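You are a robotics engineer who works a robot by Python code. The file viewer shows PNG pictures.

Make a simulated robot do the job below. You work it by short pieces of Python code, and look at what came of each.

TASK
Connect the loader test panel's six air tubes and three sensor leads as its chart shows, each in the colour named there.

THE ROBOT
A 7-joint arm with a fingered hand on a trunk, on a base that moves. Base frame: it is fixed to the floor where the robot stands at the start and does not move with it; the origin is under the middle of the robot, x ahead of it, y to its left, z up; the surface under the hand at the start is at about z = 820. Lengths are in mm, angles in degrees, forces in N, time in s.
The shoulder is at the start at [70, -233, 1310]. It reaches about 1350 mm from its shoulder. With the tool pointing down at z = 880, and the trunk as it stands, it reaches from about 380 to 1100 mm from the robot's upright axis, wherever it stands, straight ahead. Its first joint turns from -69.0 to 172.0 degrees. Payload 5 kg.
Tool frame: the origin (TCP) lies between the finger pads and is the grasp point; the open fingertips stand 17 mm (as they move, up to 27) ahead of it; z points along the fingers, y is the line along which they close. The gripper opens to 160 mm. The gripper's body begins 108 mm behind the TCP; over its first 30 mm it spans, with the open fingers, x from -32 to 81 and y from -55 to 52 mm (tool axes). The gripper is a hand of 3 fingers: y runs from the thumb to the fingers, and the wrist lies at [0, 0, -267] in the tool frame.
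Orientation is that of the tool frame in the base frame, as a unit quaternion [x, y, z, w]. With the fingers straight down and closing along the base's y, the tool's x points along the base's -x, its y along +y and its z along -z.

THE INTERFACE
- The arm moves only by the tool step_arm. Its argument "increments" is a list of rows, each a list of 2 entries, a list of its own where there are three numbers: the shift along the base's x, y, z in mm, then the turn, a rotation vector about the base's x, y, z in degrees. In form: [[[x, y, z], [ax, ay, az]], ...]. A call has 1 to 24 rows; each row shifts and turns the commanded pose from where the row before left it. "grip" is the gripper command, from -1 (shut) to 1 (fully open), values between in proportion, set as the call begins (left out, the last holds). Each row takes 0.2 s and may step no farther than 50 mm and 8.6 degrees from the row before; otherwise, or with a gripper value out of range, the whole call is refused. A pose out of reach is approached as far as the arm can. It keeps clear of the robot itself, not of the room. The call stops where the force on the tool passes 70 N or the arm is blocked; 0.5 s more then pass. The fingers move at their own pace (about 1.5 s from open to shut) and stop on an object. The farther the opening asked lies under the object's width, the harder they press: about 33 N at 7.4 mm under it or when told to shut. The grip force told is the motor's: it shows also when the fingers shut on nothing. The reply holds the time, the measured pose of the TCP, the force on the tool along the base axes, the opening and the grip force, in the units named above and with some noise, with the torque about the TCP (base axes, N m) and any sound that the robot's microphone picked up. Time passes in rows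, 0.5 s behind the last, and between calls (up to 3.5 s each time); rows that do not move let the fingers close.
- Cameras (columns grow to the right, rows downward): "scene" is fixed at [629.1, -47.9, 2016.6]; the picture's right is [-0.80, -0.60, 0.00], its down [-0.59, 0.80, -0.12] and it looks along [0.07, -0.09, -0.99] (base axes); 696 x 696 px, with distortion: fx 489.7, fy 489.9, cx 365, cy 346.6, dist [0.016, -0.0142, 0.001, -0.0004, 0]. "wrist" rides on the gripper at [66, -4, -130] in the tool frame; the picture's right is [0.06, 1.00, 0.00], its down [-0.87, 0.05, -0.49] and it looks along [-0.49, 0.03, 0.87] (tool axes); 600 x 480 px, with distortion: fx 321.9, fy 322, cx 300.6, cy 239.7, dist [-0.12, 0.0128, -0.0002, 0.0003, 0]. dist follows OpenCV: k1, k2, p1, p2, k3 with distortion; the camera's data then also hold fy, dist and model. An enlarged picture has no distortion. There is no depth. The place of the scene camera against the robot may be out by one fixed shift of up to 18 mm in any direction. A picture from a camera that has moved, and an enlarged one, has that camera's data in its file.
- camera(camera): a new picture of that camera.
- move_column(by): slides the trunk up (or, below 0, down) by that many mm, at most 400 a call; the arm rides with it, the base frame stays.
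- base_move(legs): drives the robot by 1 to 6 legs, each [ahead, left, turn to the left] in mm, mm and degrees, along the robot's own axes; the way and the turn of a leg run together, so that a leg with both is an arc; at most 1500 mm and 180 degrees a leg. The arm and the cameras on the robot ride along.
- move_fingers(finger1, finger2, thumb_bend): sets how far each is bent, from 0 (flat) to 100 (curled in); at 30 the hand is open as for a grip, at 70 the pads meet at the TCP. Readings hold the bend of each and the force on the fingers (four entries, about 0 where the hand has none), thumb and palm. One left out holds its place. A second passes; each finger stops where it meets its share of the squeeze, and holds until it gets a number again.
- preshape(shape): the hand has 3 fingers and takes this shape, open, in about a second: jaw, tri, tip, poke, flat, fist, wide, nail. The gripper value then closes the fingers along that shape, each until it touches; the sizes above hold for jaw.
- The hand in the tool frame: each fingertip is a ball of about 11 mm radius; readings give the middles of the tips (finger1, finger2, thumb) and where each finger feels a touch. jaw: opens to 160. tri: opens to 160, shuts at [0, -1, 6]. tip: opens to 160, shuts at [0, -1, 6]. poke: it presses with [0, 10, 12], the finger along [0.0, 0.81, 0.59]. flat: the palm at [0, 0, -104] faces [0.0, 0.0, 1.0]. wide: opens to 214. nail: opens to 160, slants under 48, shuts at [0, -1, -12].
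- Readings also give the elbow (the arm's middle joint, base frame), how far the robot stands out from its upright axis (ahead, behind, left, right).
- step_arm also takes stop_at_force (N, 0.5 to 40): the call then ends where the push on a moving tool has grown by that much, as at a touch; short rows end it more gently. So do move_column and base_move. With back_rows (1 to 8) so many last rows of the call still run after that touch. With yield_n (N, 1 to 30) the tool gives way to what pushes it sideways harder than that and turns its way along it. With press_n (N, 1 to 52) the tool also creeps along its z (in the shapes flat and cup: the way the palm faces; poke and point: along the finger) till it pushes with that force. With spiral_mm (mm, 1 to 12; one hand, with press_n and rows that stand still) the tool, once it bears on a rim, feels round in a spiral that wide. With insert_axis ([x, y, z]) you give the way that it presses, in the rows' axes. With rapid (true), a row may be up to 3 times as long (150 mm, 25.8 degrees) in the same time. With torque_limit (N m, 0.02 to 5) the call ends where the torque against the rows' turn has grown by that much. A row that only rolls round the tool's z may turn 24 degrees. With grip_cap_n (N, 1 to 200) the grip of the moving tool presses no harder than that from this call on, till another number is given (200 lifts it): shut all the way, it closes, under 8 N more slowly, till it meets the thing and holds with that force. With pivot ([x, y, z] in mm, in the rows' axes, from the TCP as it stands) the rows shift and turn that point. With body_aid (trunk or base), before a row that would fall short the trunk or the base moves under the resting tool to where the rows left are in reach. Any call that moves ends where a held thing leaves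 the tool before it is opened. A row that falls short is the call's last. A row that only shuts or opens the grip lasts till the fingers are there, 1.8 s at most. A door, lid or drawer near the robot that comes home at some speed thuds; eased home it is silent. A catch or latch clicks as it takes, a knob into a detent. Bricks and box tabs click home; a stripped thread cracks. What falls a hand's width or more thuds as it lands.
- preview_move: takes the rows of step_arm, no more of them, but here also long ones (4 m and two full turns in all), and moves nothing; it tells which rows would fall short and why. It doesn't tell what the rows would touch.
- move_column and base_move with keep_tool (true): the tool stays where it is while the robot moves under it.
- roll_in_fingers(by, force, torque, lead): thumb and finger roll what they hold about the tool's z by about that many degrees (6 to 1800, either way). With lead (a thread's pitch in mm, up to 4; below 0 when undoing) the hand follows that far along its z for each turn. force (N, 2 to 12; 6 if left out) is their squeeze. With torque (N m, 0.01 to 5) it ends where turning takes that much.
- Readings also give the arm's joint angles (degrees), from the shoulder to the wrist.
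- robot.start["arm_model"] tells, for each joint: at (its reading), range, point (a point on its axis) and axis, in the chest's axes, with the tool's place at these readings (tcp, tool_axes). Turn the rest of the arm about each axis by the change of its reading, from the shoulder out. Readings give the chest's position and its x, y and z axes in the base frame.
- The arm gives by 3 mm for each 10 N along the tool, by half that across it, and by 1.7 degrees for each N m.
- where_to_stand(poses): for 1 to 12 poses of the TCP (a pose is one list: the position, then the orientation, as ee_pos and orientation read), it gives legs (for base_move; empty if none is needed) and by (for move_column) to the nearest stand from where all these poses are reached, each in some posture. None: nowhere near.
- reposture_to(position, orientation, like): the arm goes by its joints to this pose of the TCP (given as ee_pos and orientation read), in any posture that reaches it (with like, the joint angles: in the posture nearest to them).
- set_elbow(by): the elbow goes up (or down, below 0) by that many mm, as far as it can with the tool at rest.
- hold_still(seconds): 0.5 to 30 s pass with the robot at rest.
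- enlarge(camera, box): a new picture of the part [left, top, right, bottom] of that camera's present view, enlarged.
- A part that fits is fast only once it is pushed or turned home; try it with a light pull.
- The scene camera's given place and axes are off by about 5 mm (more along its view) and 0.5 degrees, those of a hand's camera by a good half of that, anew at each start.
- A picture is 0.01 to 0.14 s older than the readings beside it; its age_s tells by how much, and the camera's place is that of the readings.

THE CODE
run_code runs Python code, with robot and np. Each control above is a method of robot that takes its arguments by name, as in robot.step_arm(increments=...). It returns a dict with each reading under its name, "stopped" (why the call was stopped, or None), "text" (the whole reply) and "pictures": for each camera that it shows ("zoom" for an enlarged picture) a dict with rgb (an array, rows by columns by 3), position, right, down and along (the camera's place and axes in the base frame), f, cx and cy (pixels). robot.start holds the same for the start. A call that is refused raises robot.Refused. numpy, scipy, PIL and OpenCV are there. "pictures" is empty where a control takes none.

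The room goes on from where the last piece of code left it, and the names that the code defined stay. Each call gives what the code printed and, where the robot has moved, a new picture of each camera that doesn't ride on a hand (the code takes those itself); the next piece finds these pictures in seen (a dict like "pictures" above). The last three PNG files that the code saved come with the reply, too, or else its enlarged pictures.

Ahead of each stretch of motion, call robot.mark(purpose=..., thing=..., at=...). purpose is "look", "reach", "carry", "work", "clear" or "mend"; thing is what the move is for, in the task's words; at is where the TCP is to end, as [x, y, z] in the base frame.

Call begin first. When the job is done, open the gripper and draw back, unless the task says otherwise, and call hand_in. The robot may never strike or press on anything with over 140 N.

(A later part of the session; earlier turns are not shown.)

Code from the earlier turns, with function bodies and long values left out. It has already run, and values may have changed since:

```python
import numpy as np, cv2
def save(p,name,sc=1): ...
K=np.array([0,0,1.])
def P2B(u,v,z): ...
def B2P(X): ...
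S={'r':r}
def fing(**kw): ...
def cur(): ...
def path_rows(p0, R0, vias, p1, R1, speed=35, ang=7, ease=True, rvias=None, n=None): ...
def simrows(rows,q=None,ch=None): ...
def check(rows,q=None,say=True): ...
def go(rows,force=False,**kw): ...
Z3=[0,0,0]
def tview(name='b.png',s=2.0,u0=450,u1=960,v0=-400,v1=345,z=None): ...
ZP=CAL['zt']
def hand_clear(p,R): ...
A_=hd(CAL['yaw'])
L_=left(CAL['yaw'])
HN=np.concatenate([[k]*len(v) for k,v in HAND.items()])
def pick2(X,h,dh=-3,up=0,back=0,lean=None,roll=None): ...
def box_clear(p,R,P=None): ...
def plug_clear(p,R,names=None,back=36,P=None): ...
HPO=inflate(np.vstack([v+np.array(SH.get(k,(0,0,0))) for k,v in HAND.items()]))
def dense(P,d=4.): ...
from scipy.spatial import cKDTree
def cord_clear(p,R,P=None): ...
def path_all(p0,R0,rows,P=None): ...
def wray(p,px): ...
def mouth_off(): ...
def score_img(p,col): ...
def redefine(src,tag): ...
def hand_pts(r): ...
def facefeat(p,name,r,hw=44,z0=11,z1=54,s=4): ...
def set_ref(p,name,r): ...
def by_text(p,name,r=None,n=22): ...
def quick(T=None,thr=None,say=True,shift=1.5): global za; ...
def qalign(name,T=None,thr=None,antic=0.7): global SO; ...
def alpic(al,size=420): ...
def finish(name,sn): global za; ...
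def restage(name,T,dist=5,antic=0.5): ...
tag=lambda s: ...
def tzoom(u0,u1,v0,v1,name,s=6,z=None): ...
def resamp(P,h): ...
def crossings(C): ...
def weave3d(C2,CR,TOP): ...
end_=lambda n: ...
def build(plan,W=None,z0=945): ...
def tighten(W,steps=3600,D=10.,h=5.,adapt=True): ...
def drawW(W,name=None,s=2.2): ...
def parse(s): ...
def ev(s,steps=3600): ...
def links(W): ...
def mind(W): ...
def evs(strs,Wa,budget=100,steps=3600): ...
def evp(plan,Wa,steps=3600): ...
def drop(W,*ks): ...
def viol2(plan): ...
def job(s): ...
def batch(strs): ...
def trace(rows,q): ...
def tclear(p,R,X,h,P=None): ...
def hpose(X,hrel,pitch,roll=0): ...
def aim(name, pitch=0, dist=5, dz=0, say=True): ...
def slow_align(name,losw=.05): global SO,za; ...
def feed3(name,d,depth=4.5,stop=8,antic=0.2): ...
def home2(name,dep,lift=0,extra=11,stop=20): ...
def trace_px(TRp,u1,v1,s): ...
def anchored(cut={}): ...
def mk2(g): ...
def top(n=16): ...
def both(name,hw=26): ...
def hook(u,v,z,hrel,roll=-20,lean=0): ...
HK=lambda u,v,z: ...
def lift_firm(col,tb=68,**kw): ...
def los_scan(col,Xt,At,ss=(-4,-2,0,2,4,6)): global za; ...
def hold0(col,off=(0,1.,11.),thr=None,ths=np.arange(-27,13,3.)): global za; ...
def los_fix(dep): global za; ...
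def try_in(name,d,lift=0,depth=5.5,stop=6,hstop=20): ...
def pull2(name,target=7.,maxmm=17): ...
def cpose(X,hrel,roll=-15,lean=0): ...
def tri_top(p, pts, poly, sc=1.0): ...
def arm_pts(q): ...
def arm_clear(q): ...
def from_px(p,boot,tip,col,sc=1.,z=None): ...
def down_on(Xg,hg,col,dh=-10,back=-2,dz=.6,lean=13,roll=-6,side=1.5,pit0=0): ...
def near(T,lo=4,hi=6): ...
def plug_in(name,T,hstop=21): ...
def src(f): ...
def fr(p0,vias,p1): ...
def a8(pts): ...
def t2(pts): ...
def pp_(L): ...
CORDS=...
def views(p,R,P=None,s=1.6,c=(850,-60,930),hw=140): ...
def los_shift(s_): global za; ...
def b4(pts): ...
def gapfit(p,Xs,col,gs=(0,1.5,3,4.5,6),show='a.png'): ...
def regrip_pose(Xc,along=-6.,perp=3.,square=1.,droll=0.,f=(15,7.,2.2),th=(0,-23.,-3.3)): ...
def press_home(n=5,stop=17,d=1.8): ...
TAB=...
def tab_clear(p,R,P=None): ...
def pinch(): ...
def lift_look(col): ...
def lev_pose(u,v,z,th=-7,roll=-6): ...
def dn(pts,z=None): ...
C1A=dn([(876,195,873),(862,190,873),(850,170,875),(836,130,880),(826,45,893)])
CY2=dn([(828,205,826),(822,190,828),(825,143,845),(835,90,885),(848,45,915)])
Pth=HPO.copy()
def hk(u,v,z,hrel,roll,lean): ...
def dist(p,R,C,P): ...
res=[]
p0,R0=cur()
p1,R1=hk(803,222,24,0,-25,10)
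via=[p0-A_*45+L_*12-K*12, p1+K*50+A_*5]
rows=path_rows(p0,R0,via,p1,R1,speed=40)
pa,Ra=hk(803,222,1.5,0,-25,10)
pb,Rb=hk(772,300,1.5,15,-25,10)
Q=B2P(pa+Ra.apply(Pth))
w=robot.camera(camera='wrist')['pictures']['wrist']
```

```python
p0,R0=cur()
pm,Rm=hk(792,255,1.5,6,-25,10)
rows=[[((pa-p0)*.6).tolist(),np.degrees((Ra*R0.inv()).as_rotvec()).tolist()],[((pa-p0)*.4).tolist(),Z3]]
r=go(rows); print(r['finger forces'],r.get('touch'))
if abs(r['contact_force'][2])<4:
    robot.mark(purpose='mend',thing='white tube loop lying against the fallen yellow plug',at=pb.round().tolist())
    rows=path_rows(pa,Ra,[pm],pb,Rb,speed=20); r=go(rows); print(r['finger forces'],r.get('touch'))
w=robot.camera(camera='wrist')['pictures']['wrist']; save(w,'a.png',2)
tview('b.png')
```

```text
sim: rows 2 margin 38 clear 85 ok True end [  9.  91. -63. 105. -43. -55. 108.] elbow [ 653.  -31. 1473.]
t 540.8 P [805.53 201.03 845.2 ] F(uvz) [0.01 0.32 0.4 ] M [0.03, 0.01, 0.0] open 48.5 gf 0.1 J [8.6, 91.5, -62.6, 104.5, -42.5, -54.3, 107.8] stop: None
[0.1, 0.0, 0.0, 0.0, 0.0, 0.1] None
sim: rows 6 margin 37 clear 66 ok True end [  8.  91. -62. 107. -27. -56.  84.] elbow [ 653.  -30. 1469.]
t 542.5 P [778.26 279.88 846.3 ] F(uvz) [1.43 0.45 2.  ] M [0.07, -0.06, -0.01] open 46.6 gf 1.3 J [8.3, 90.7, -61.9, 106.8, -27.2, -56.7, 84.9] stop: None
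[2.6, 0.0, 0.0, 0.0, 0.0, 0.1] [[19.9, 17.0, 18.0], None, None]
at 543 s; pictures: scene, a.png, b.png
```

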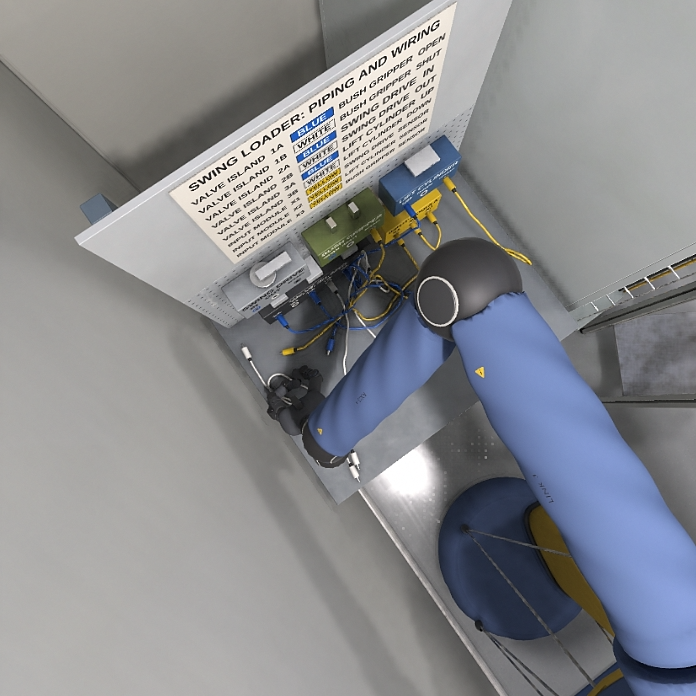

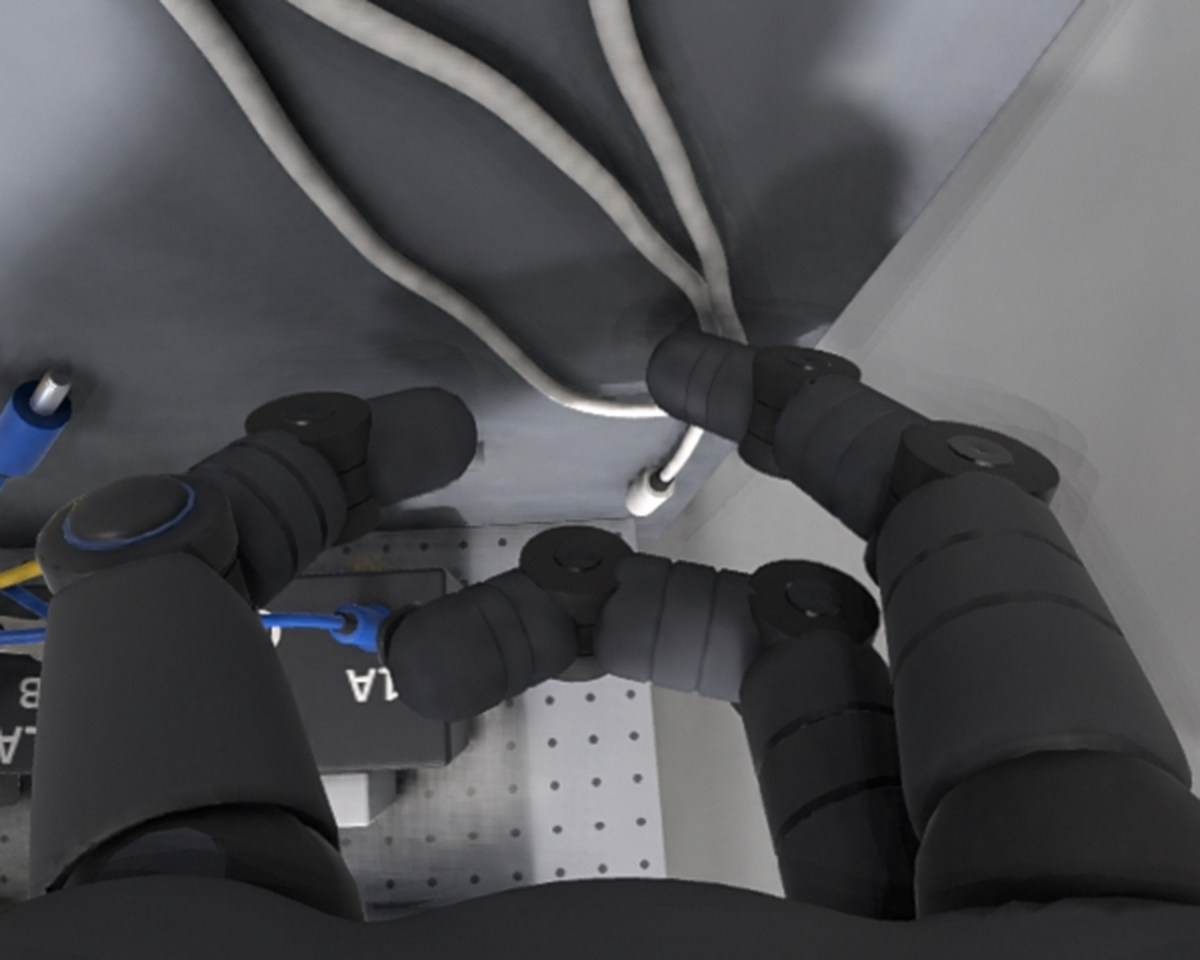

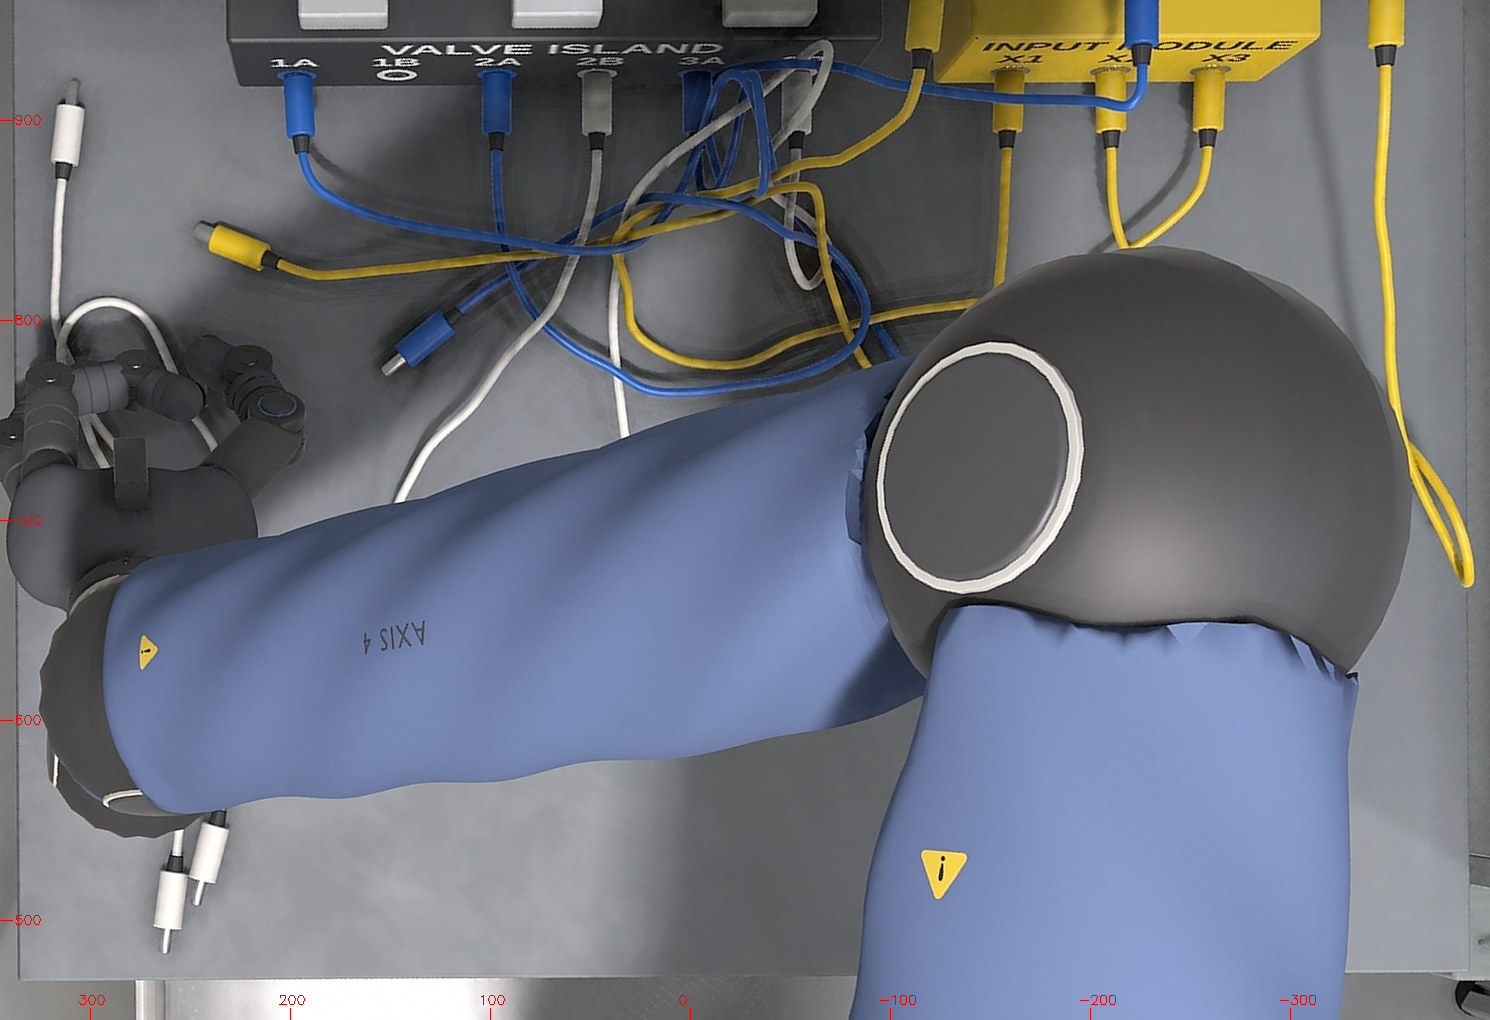

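```python
C1A=dn([(876,195,873),(860,186,873),(848,160,875),(838,120,879),(832,55,890)]); CORDS['B2']=np.vstack([C1A,CORDS['B2'][B2P(CORDS['B2'])[:,1]<40]])
CB1a=dn([(773,151,826),(805,118,826)])
p0,R0=cur()
pa,Ra=hk(856.5,215,2,-17,-32,10); pm,Rm=hk(813,217,2,-12,-32,10); pb,Rb=hk(773,205,2,-5,-32,10)
rows=path_rows(p0,R0,[p0+K*16-L_*5,(p0+pa)/2+K*27,pa+K*22-A_*2],pa+K*14,Ra,speed=30)
path_all(p0,R0,rows,Pth); check(rows)
for p,R in((pa,Ra),(pm,Rm),(pb,Rb)): print(dist(p,R,C1A,Pth),dist(p,R,CB1a,Pth),dist(p,R,dn([(828,205,826),(844,246,826)]),Pth),plug_clear(p,R,['1A'],P=Pth))
```

```text
0 [777. 275. 859.] box (99, None) wall 32 tab 18 {} {}
1 [787. 263. 868.] box (99, None) wall 38 tab 27 {} {}
2 [806. 246. 873.] box (99, None) wall 40 tab 31 {} {}
3 [823. 228. 873.] box (81.3, 'f1tip') wall 45 tab 31 {} {}
4 [838. 208. 872.] box (62.0, 'f1tip') wall 53 tab 30 {} {'B2': (18, 'thtip'), 'Y2a': (25, 'thtip')}
5 [850. 195. 869.] box (43.6, 'f1d') wall 53 tab 27 {'1A': (21.3, 'f1tip')} {'B2': (8, 'thtip'), 'Y2a': (19, 'thtip')}
6 [853. 195. 861.] box (39.8, 'f1d') wall 49 tab 19 {'1A': (24.3, 'f1tip')} {'B2': (10, 'thtip'), 'Y2a': (12, 'thtip')}
sim: rows 7 margin 8 clear -17 ok True end [ 16.  83. -55.  90. -76. -47. 125.] elbow [ 649.   -2. 1405.]
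(16.2, 'f2d') (25.4, 'thd') (10.3, 'f1d') {'1A': (20.9, 'f2d')}
(49.6, 'f2d') (18.3, 'thtip') (8.1, 'f1tip') {}
(77.6, 'thtip') (15.6, 'thtip') (44.1, 'f1tip') {}
at 543 s; pictures: none, as the robot has not moved
```

```python
q0=np.array(S['r']['joint angles'])
res=[]
for hrel in (-15,-8,0,8):
  for roll in (-20,-25,-30):
    for lean in (10,18,26):
        pa,Ra=hk(856.5,215,2,hrel,roll,lean); pb,Rb=hk(773,205,2,hrel+10,roll,lean); pm,Rm=hk(813,217,2,hrel+5,roll,lean)
        rows=path_rows(p0,R0,[p0+K*16-L_*5,(p0+pa)/2+K*27],pa,Ra,speed=45); o=simrows(rows); th=np.array([n.startswith('th') for n in HN])
        res.append((hrel,roll,lean,round(min(x[2] for x in o)),dist(pa,Ra,C1A,Pth),dist(pa+K*15,Ra,C1A,Pth),dist(pm,Rm,CB1a,Pth)[0],dist(pb,Rb,CB1a,Pth)[0],round(B2P(pa+Ra.apply(Pth))[th,2].min()-819.6),dist(pa,Ra,dn([(828,205,826),(844,246,826)]),Pth)))
for r in res:
    if r[3]>32: print(r)
```

```text
(-15, -20, 10, 57, (9.5, 'f2d'), (18.1, 'thtip'), 3.9, 8.1, 5, (11.0, 'f1d'))
(-15, -20, 18, 42, (14.8, 'f2d'), (18.7, 'thtip'), 2.2, 8.1, 4, (9.4, 'f1d'))
(-8, -20, 10, 64, (6.3, 'f2d'), (13.7, 'thd'), 3.3, 5.5, 5, (10.1, 'f1d'))
(-8, -20, 18, 64, (10.5, 'f2d'), (15.9, 'thtip'), 1.7, 5.2, 4, (8.7, 'f1d'))
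(-8, -20, 26, 64, (17.1, 'f2d'), (17.8, 'thtip'), 1.3, 5.7, 1, (6.1, 'f1d'))
(-8, -25, 10, 60, (10.3, 'f2d'), (10.3, 'thtip'), 9.4, 6.9, 10, (8.9, 'f1d'))
(-8, -25, 18, 51, (14.1, 'f2d'), (12.2, 'thtip'), 5.9, 6.4, 9, (7.6, 'f1d'))
(-8, -25, 26, 37, (20.7, 'f2d'), (13.5, 'thtip'), 3.1, 6.8, 7, (5.4, 'f1d'))
(0, -20, 10, 67, (4.8, 'f2mid'), (5.8, 'thd'), 2.3, 0.7, 5, (8.9, 'f1d'))
(0, -20, 18, 67, (6.1, 'f2d'), (9.8, 'thd'), 2.1, 1.0, 4, (8.0, 'f1d'))
(0, -20, 26, 67, (11.3, 'f2d'), (14.4, 'thd'), 1.6, 0.5, 1, (5.5, 'f1d'))
(0, -25, 10, 65, (8.2, 'f2mid'), (3.0, 'thd'), 8.9, 4.1, 10, (7.6, 'f1d'))
(0, -25, 18, 65, (10.4, 'f2d'), (6.5, 'thd'), 5.0, 3.0, 9, (6.8, 'f1d'))
(0, -25, 26, 65, (15.7, 'f2d'), (11.2, 'thd'), 2.3, 2.8, 7, (4.7, 'f1d'))
(0, -30, 10, 62, (8.5, 'thd'), (1.3, 'thmid'), 16.2, 9.1, 15, (7.3, 'f1d'))
(0, -30, 18, 62, (14.7, 'f2d'), (3.9, 'thd'), 11.6, 7.8, 14, (5.5, 'f1d'))
(0, -30, 26, 59, (20.0, 'f2d'), (7.4, 'thtip'), 7.8, 7.3, 12, (4.1, 'f1d'))
(8, -20, 10, 69, (1.7, 'f2mid'), (2.4, 'thmid'), 4.1, 1.4, 5, (8.0, 'f1d'))
(8, -20, 18, 70, (4.0, 'f2mid'), (4.5, 'thd'), 0.9, 1.8, 4, (7.1, 'f1d'))
(8, -20, 26, 69, (5.9, 'f2d'), (9.4, 'thd'), 3.7, 0.9, 1, (5.1, 'f1d'))
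(8, -25, 10, 67, (3.9, 'thm'), (1.0, 'thmid'), 10.2, 3.9, 10, (5.9, 'f1d'))
(8, -25, 18, 68, (7.5, 'f2mid'), (1.5, 'thd'), 5.9, 2.9, 9, (5.4, 'f1d'))
(8, -25, 26, 68, (11.1, 'f2d'), (5.6, 'thd'), 2.3, 1.9, 7, (4.2, 'f1d'))
(8, -30, 10, 66, (1.6, 'thd'), (1.8, 'thmid'), 17.7, 9.6, 15, (5.0, 'f1d'))
(8, -30, 18, 66, (8.8, 'thd'), (1.5, 'thtip'), 12.6, 7.7, 14, (3.5, 'f1d'))
(8, -30, 26, 66, (15.2, 'thd'), (2.4, 'thd'), 8.2, 6.6, 12, (2.7, 'f1d'))
at 543 s; pictures: none, as the robot has not moved
```

```python
pa,Ra=hk(856,215,2,-10,-25,13); pm,Rm=hk(813,217,2,-10,-27,10); pb,Rb=hk(773,205,2,-10,-29,8)
rows=path_rows(p0,R0,[p0+K*15-L_*5,(p0+pa)/2+K*22,pa+K*19-A_*4],pa+K*9,Ra,speed=28)
path_all(p0,R0,rows,Pth)
robot.mark(purpose='mend',thing='fallen yellow plug under the 1A tube',at=pa.round().tolist())
r=go(rows); print(r['finger forces'],r.get('touch'))
w=robot.camera(camera='wrist')['pictures']['wrist']; save(w,'a.png',2)
tview('b.png')
```

```text
0 [778. 273. 860.] box (99, None) wall 34 tab 19 {} {}
1 [795. 255. 866.] box (99, None) wall 47 tab 24 {} {}
2 [815. 235. 867.] box (92.5, 'f1tip') wall 60 tab 26 {} {}
3 [831. 212. 866.] box (71.0, 'f1tip') wall 73 tab 25 {} {'B2': (23, 'thtip'), 'Y2a': (17, 'thtip')}
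4 [848. 193. 863.] box (51.9, 'f1tip') wall 80 tab 22 {} {'B2': (10, 'thtip'), 'Y2a': (8, 'thtip')}
5 [852. 193. 853.] box (46.7, 'f1d') wall 76 tab 12 {} {'B2': (18, 'thtip'), 'Y2a': (1, 'thtip')}
sim: rows 6 margin 28 clear 46 ok True end [ 11.  88. -59.  97. -56. -53. 119.] elbow [ 652.  -22. 1446.]
t 544.4 P [854.16 194.13 854.7 ] F(uvz) [ 0.16 -0.16  0.2 ] M [0.02, 0.01, 0.0] open 48.3 gf 0.1 J [10.7, 88.6, -59.0, 97.1, -55.2, -52.6, 118.2] stop: None
[0.0, 0.0, 0.0, 0.0, 0.0, 0.0] None
at 544 s; pictures: scene, a.png, b.png
```

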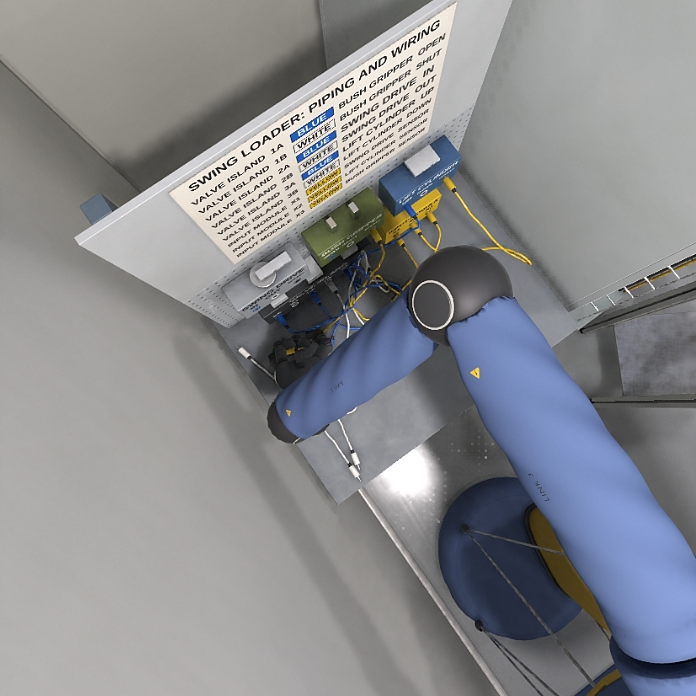

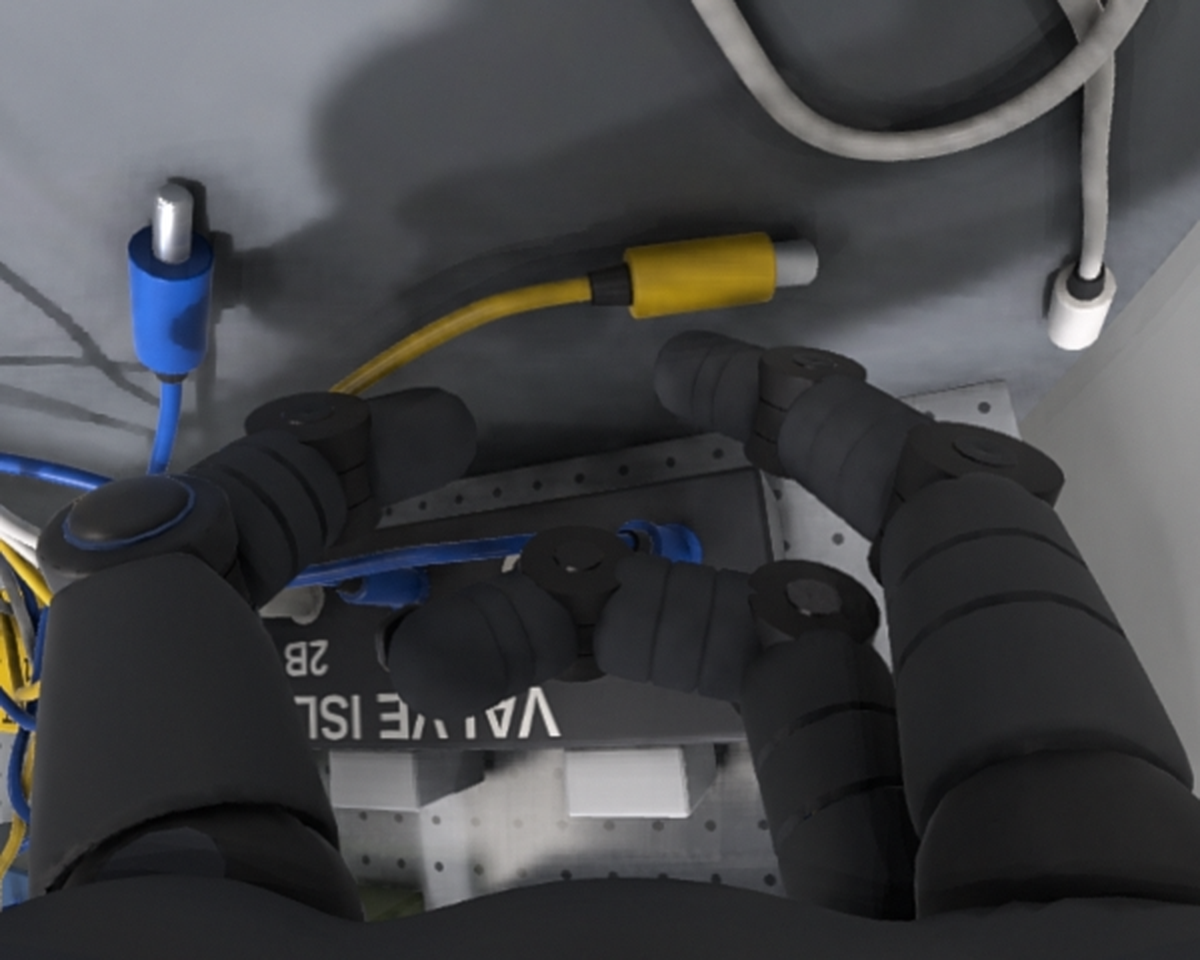

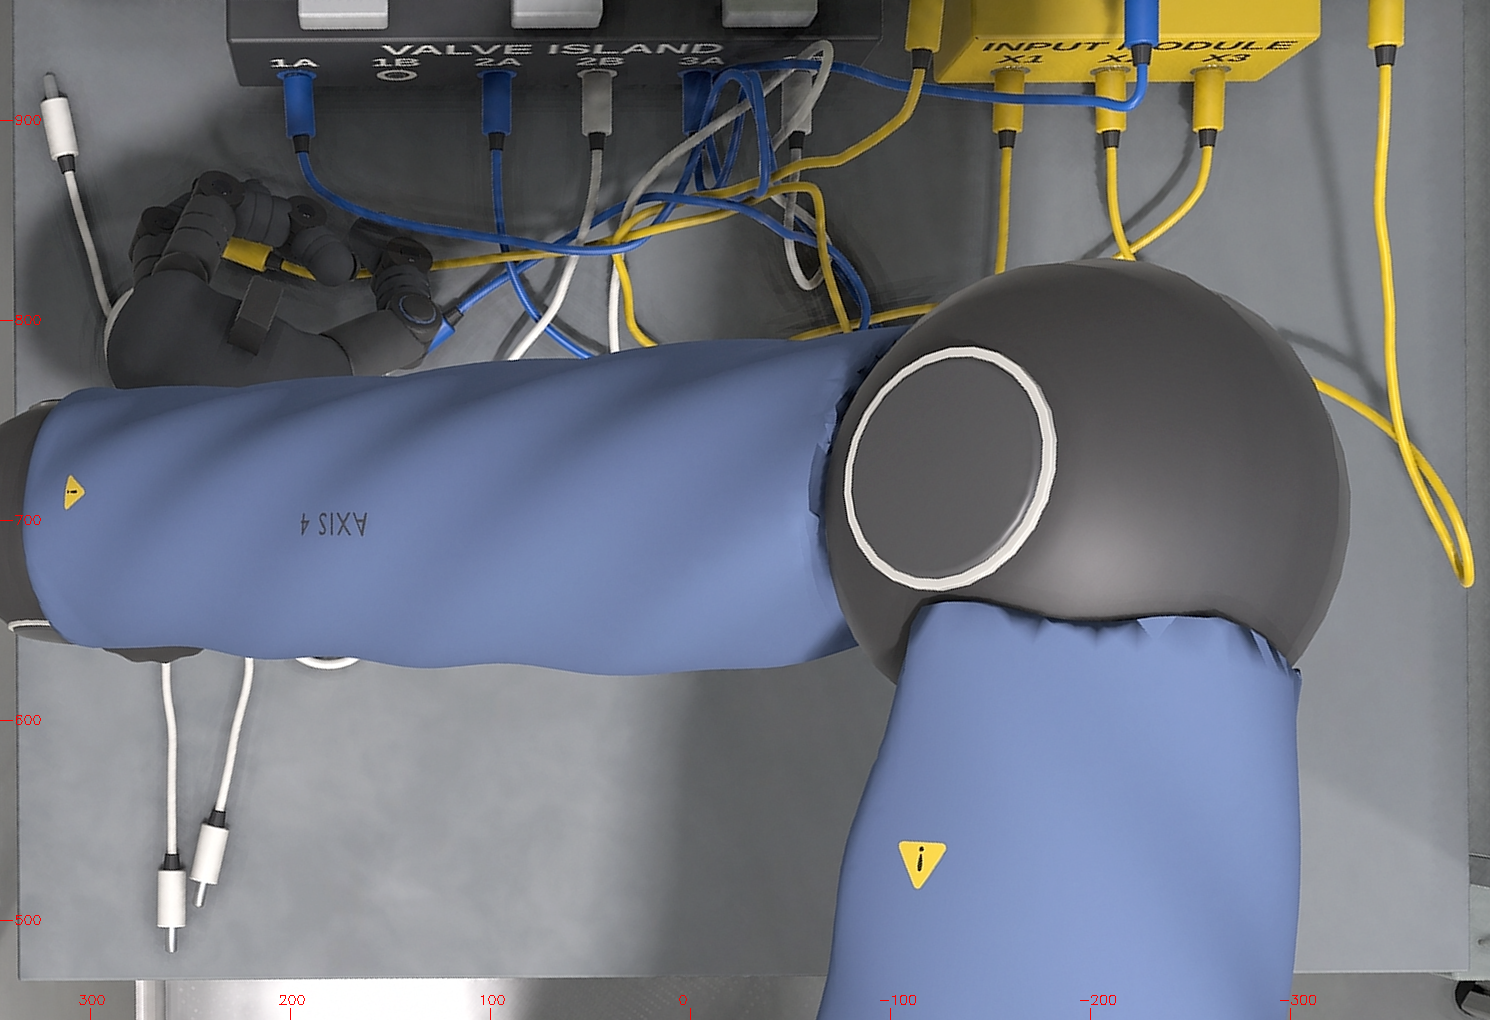

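```python
def wt(w,pts,z=822,sc=2.):
    o=[]
    for px in pts:
        a,d=wray(w,np.array(px)/sc); o.append(B2P(a+d*(z-a[2])/d[2])[:2])
    return np.array(o)
print(wt(w,[(705,0),(760,90),(830,145),(900,150),(1020,115),(1130,10)]).round())
print(wt(w,[(590,290),(818,262),(175,185),(172,380)],826.6).round())
p0,R0=cur()
rows=[[(pa-p0).tolist(),np.degrees((Ra*R0.inv()).as_rotvec()).tolist()]]+path_rows(pa,Ra,[],pm,Rm,speed=16)
robot.mark(purpose='mend',thing='fallen yellow plug under the 1A tube',at=pb.round().tolist())
r=go(rows); print(r['finger forces'],r.get('touch'))
w=robot.camera(camera='wrist')['pictures']['wrist']; save(w,'a.png',2)
```

```text
[[780. 236.]
 [797. 241.]
 [813. 250.]
 [818. 262.]
 [816. 281.]
 [798. 292.]]
[[831. 202.]
 [841. 246.]
 [770. 159.]
 [817.  96.]]
sim: rows 5 margin 21 clear 28 ok True end [ 12.  87. -58. 100. -63. -52. 124.] elbow [ 653.  -16. 1436.]
Traceback (most recent call last):
  File "code368", line 11, in <module>
    r=go(rows); print(r['finger forces'],r.get('touch'))
  File "code51", line 15, in go
    if not ok and not force: raise RuntimeError('path refused by my model')
                             ^^^^^^^^^^^^^^^^^^^^^^^^^^^^^^^^^^^^^^^^^^^^^^
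RuntimeError: path refused by my model
at 544 s; pictures: none, as the robot has not moved
```

```python
pm,Rm=hk(813,215,2,-6,-26,10); pb,Rb=hk(773,201,2,-4,-27,8)
rows=[[(pa-p0).tolist(),np.degrees((Ra*R0.inv()).as_rotvec()).tolist()]]+path_rows(pa,Ra,[],pm,Rm,speed=16)
r=go(rows); print(r['finger forces'],r.get('touch'))
w=robot.camera(camera='wrist')['pictures']['wrist']; save(w,'a.png',2)
```

```text
sim: rows 5 margin 29 clear 45 ok True end [ 10.  89. -60. 102. -54. -53. 117.] elbow [ 654.  -23. 1457.]
t 545.7 P [811.23 195.59 846.5 ] F(uvz) [-0.13 -0.25 -0.4 ] M [0.0, -0.03, 0.0] open 48.3 gf 0.0 J [9.7, 89.0, -59.4, 101.8, -55.1, -53.2, 118.4] stop: None
[0.0, 0.0, 0.0, 0.1, 0.0, 0.0] None
at 546 s; pictures: scene, a.png
```

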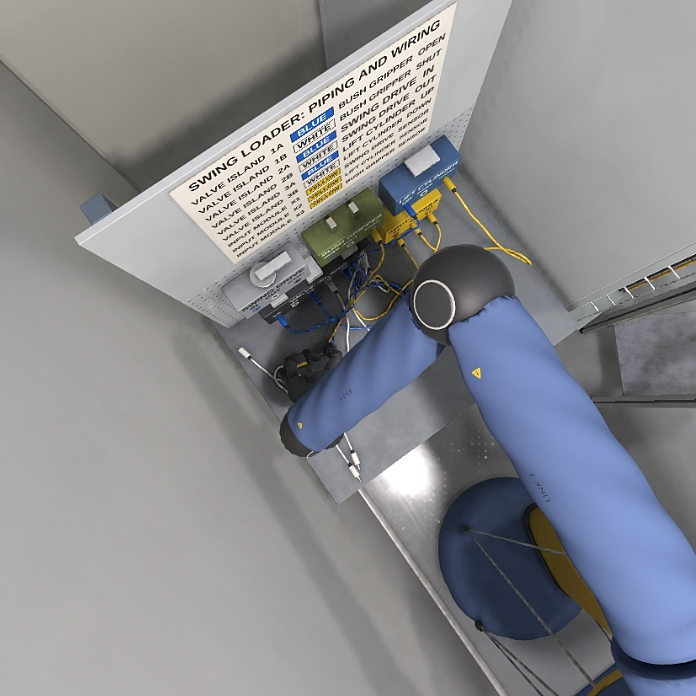

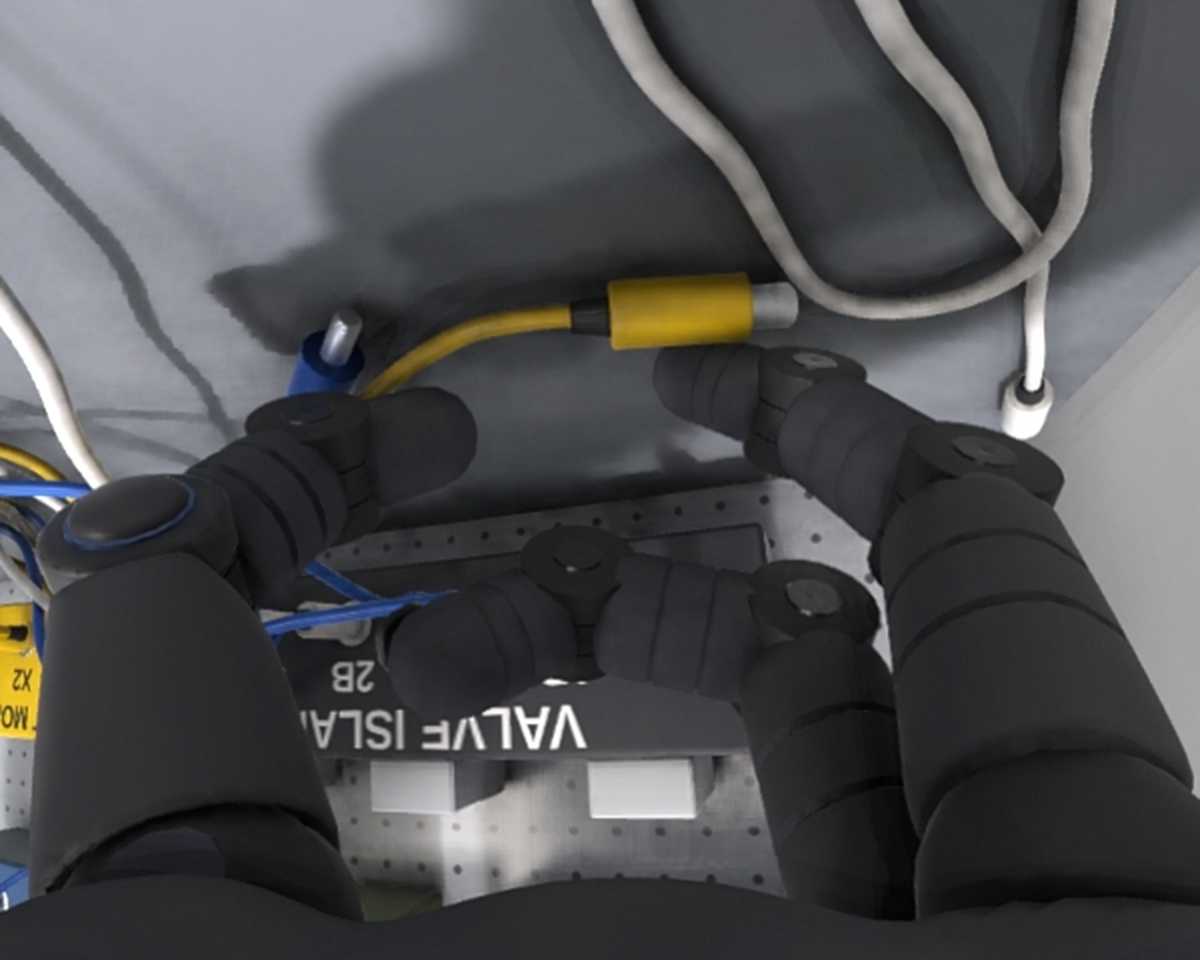

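```python
print(wt(w,[(612,0),(650,80),(720,150),(790,260),(880,305),(1020,265)]).round())
print(wt(w,[(572,317),(797,305),(343,312)],826.6).round())
Xa,ha=from_px(w,(572,317),(797,305),'y',sc=2.); print(B2P(Xa),ha+17.5)
TAB['W2']=dn([tuple(x) for x in wt(w,[(612,0),(650,80),(720,150),(790,260),(880,305),(1020,265)])],822)
for u,v,h in((795,218,80),(780,214,88),(770,210,93),(760,206,98),(750,200,103)):
    for dh in (-9,-15):
        p,R=pick2(P2B(u,v,ZP),h-17.5,dh,0,3,13,-6); print(u,v,h,dh,dist(p,R,C1A,HPO),dist(p+K*17,R,C1A,HPO),dist(p,R,dn([(770,159,826),(800,122,826)]),HPO),tab_clear(p,R)['W2'])
```

```text
[[728. 223.]
 [741. 225.]
 [757. 232.]
 [791. 241.]
 [816. 261.]
 [809. 289.]]
[[788. 197.]
 [801. 242.]
 [767. 157.]]
[793.9  218.5  826.63] 73.7313127136035
795 218 80 -9 (1.5, 'thp') (1.5, 'thmid') (34.7, 'thm') (np.float64(12.1), 'f1tip', [774.0, 237.0])
795 218 80 -15 (2.2, 'thp') (2.5, 'thp') (28.8, 'thm') (np.float64(10.8), 'f1tip', [767.0, 235.0])
780 214 88 -9 (2.4, 'thp') (0.4, 'thp') (32.0, 'thm') (np.float64(13.6), 'f1tip', [753.0, 230.0])
780 214 88 -15 (3.4, 'thp') (1.6, 'thp') (25.8, 'thm') (np.float64(12.4), 'f1tip', [757.0, 232.0])
770 210 93 -9 (1.1, 'thp') (1.8, 'thp') (29.3, 'thm') (np.float64(14.4), 'f1tip', [745.0, 226.0])
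770 210 93 -15 (4.9, 'thp') (2.1, 'thp') (22.9, 'thm') (np.float64(13.0), 'f1tip', [745.0, 226.0])
760 206 98 -9 (1.7, 'thp') (1.5, 'thp') (24.7, 'thd') (np.float64(17.2), 'f1tip', [737.0, 224.0])
760 206 98 -15 (6.8, 'thp') (0.9, 'thm') (20.2, 'thd') (np.float64(15.3), 'f1tip', [737.0, 224.0])
750 200 103 -9 (3.2, 'thp') (3.2, 'thm') (17.5, 'thd') (np.float64(23.4), 'f1tip', [728.0, 223.0])
750 200 103 -15 (9.0, 'thp') (5.3, 'thm') (13.4, 'thd') (np.float64(21.2), 'f1tip', [728.0, 223.0])
at 546 s; pictures: none, as the robot has not moved
```

```python
p0,R0=cur(); pb,Rb=hk(778,203,2,-4,-27,8)
r=go(path_rows(p0,R0,[],pb,Rb,speed=16)); print(r['finger forces'],r.get('touch'))
w=robot.camera(camera='wrist')['pictures']['wrist']; save(w,'a.png',2)
```

```text
sim: rows 4 margin 29 clear 55 ok True end [  9.  90. -61. 106. -54. -53. 118.] elbow [ 653.  -27. 1465.]
t 547.0 P [776.55 180.88 846.4 ] F(uvz) [ 1.51 -0.47  2.  ] M [0.03, -0.03, 0.01] open 48.3 gf 0.8 J [8.3, 90.5, -60.6, 106.1, -53.4, -53.4, 117.9] stop: None
[2.1, 0.1, 0.1, 0.0, 0.1, 0.0] [[21.7, 18.5, 17.6], None, None]
at 547 s; pictures: scene, a.png
```

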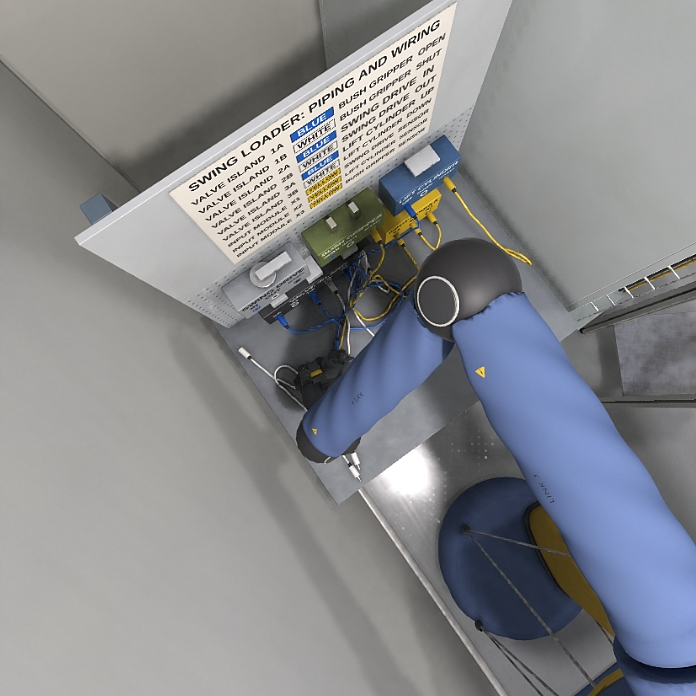

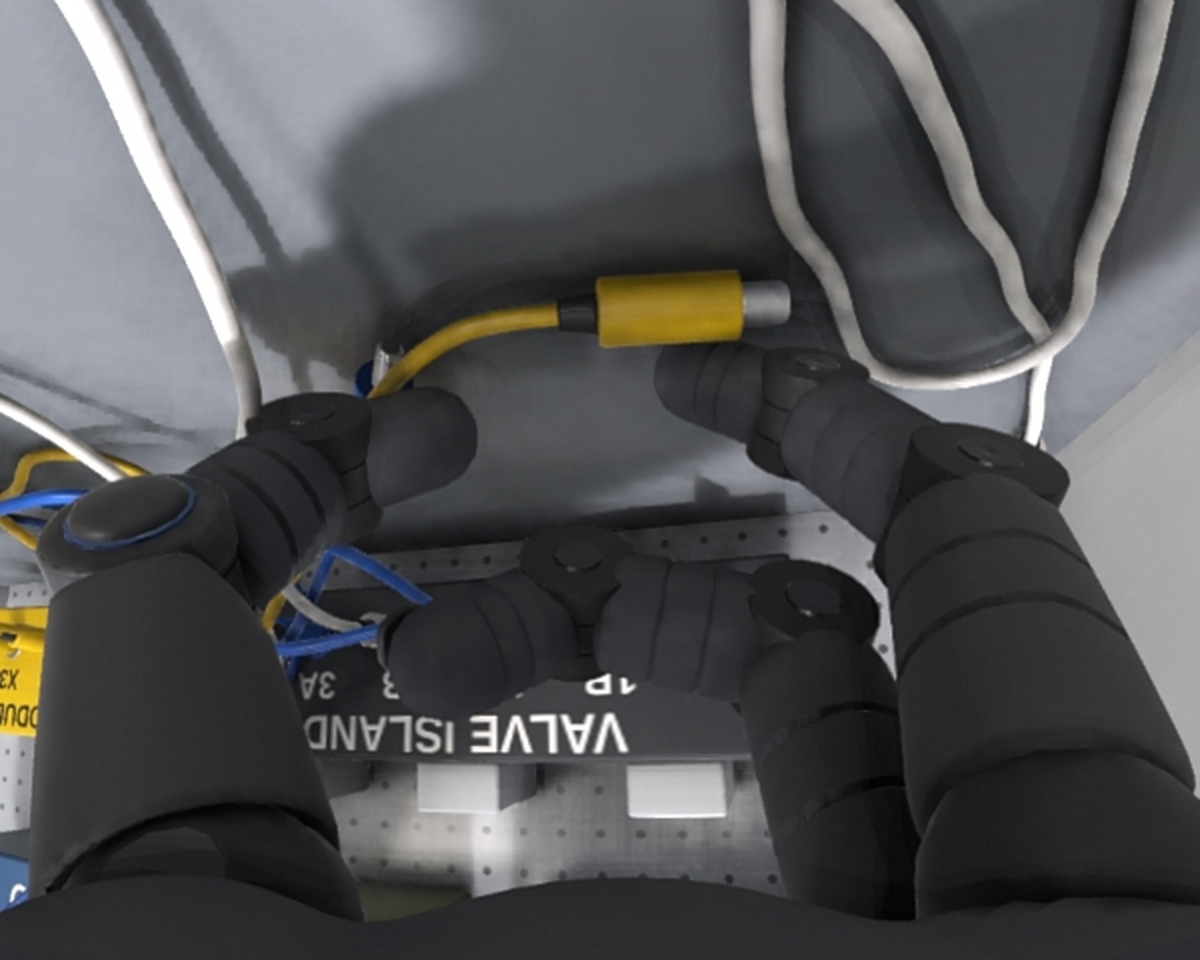

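```python
W2p=wt(w,[(768,0),(770,120),(790,220),(835,290),(860,360),(930,383)]); print(W2p.round())
Xa,ha=from_px(w,(558,315),(790,301),'y',sc=2.); print(B2P(Xa),ha+17.5, wt(w,[(388,345)],826.6).round())
TAB['W2']=dn([tuple(x) for x in W2p],822)
CB1a=dn([(768,156,826),(800,122,826)])
for dh in (-5,-9,-15):
    p,R=pick2(Xa,ha,dh,0,3,13,-6); print(dh,dist(p,R,C1A,HPO),dist(p+K*17,R,C1A,HPO),dist(p+K*26,R,C1A,HPO),dist(p,R,CB1a,HPO),tab_clear(p,R)['W2'],cord_clear(p,R))
```

```text
[[697. 222.]
 [716. 221.]
 [739. 224.]
 [763. 234.]
 [797. 243.]
 [817. 264.]]
[752.91 200.26 826.63] 79.28128117765425 [[748. 141.]]
-5 (20.6, 'thm') (13.3, 'thm') (13.9, 'thm') (4.6, 'thm') (np.float64(16.6), 'f1tip', [731.0, 223.0]) {'GS': (25, 'palm'), 'B2': (21, 'thm'), '2B': (14, 'thm'), 'B1': (16, 'thp'), 'Y2a': (1, 'thm')}
-9 (24.6, 'thm') (17.3, 'thm') (17.2, 'thm') (5.5, 'thd') (np.float64(15.5), 'f1tip', [731.0, 223.0]) {'B2': (25, 'thm'), '2B': (9, 'thm'), 'B1': (15, 'thp'), 'Y2a': (6, 'thm')}
-15 (31.7, 'thm') (24.7, 'thm') (24.0, 'thm') (1.3, 'thd') (np.float64(14.2), 'f1tip', [735.0, 224.0]) {'2B': (2, 'thm'), 'B1': (16, 'thm'), 'Y2a': (15, 'thm')}
at 547 s; pictures: none, as the robot has not moved
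```

```python
p0,R0=cur(); p1,R1=pick2(Xa,ha,-7,30,3,13,-6)
rows=[[(K*10+A_*2).tolist(),Z3]]+path_rows(p0+K*10+A_*2,R0,[(p0+p1)/2+K*32],p1,R1,speed=30,ang=8)
del CORDS['Y2a']
path_all(p0,R0,rows,Pth); check(rows)
```

```text
0 [779. 180. 854.] box (99, None) wall 99 tab 13 {} {'2B': (18, 'thd')}
1 [778. 181. 861.] box (99, None) wall 110 tab 20 {} {'2B': (20, 'thd')}
2 [776. 181. 869.] box (99, None) wall 122 tab 29 {} {'2B': (24, 'thd')}
3 [774. 182. 876.] box (99, None) wall 129 tab 36 {} {}
4 [773. 183. 882.] box (99, None) wall 137 tab 42 {} {}
5 [771. 184. 885.] box (99, None) wall 143 tab 46 {} {}
6 [769. 186. 887.] box (99, None) wall 149 tab 48 {} {}
7 [767. 187. 888.] box (99, None) wall 151 tab 49 {} {}
8 [765. 188. 887.] box (99, None) wall 153 tab 48 {} {}
9 [762. 190. 884.] box (96.3, 'thd') wall 156 tab 45 {} {'B2': (25, 'thd')}
10 [760. 191. 878.] box (90.6, 'thm') wall 158 tab 39 {} {'B2': (21, 'thm'), '2B': (23, 'thm'), 'B1': (25, 'thm')}
11 [758. 193. 871.] box (83.3, 'thm') wall 160 tab 31 {} {'B2': (11, 'thm'), '2B': (22, 'thm'), 'B1': (17, 'thm')}
12 [757. 194. 868.] box (80.6, 'thm') wall 162 tab 27 {} {'B2': (8, 'thm'), '2B': (23, 'thm'), 'B1': (15, 'thm')}
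sim: rows 13 margin 30 clear 70 ok True end [-11.  98. -83.  91.  53.   9.  36.] elbow [ 651.  -38. 1527.]
at 547 s; pictures: none, as the robot has not moved
```

```python
robot.mark(purpose='reach',thing='yellow lead plug for SWING SENSOR',at=pick2(Xa,ha,-7,0,3,13,-6)[0].round().tolist())
r=go(rows); fing(thumb_bend=61)
w=robot.camera(camera='wrist')['pictures']['wrist']; save(w,'c.png',2)
tview('b.png')
Xg,hg,pg_=fitg(Xa,ha,'y',scene=False,loww=.02)
```

```text
sim: rows 13 margin 30 clear 70 ok True end [-11.  98. -83.  91.  53.   9.  36.] elbow [ 651.  -38. 1527.]
t 550.7 P [758.26 193.99 868.5 ] F(uvz) [0.45 0.25 0.  ] M [-0.01, 0.0, -0.03] open 48.9 gf 0.0 J [-11.0, 97.7, -83.0, 91.1, 52.9, 8.3, 35.8] stop: None
t 551.7 bend [65.0, 100.0, 62.0] tips [[15.2, 21.1, 6.9], [-14.8, -24.8, -52.9], [-0.3, -20.0, -3.0]] ff [0.1, 0.0, 0.0, 0.0, 0.0, 0.1] gf 0.0 F(uvz) [0.29 0.09 0.6 ] stop None
plug [755.3 204.3 827.2] heading rel 89.1 pitch -2.2 cost -0.61
at 552 s; pictures: scene, c.png, b.png, a.png
```

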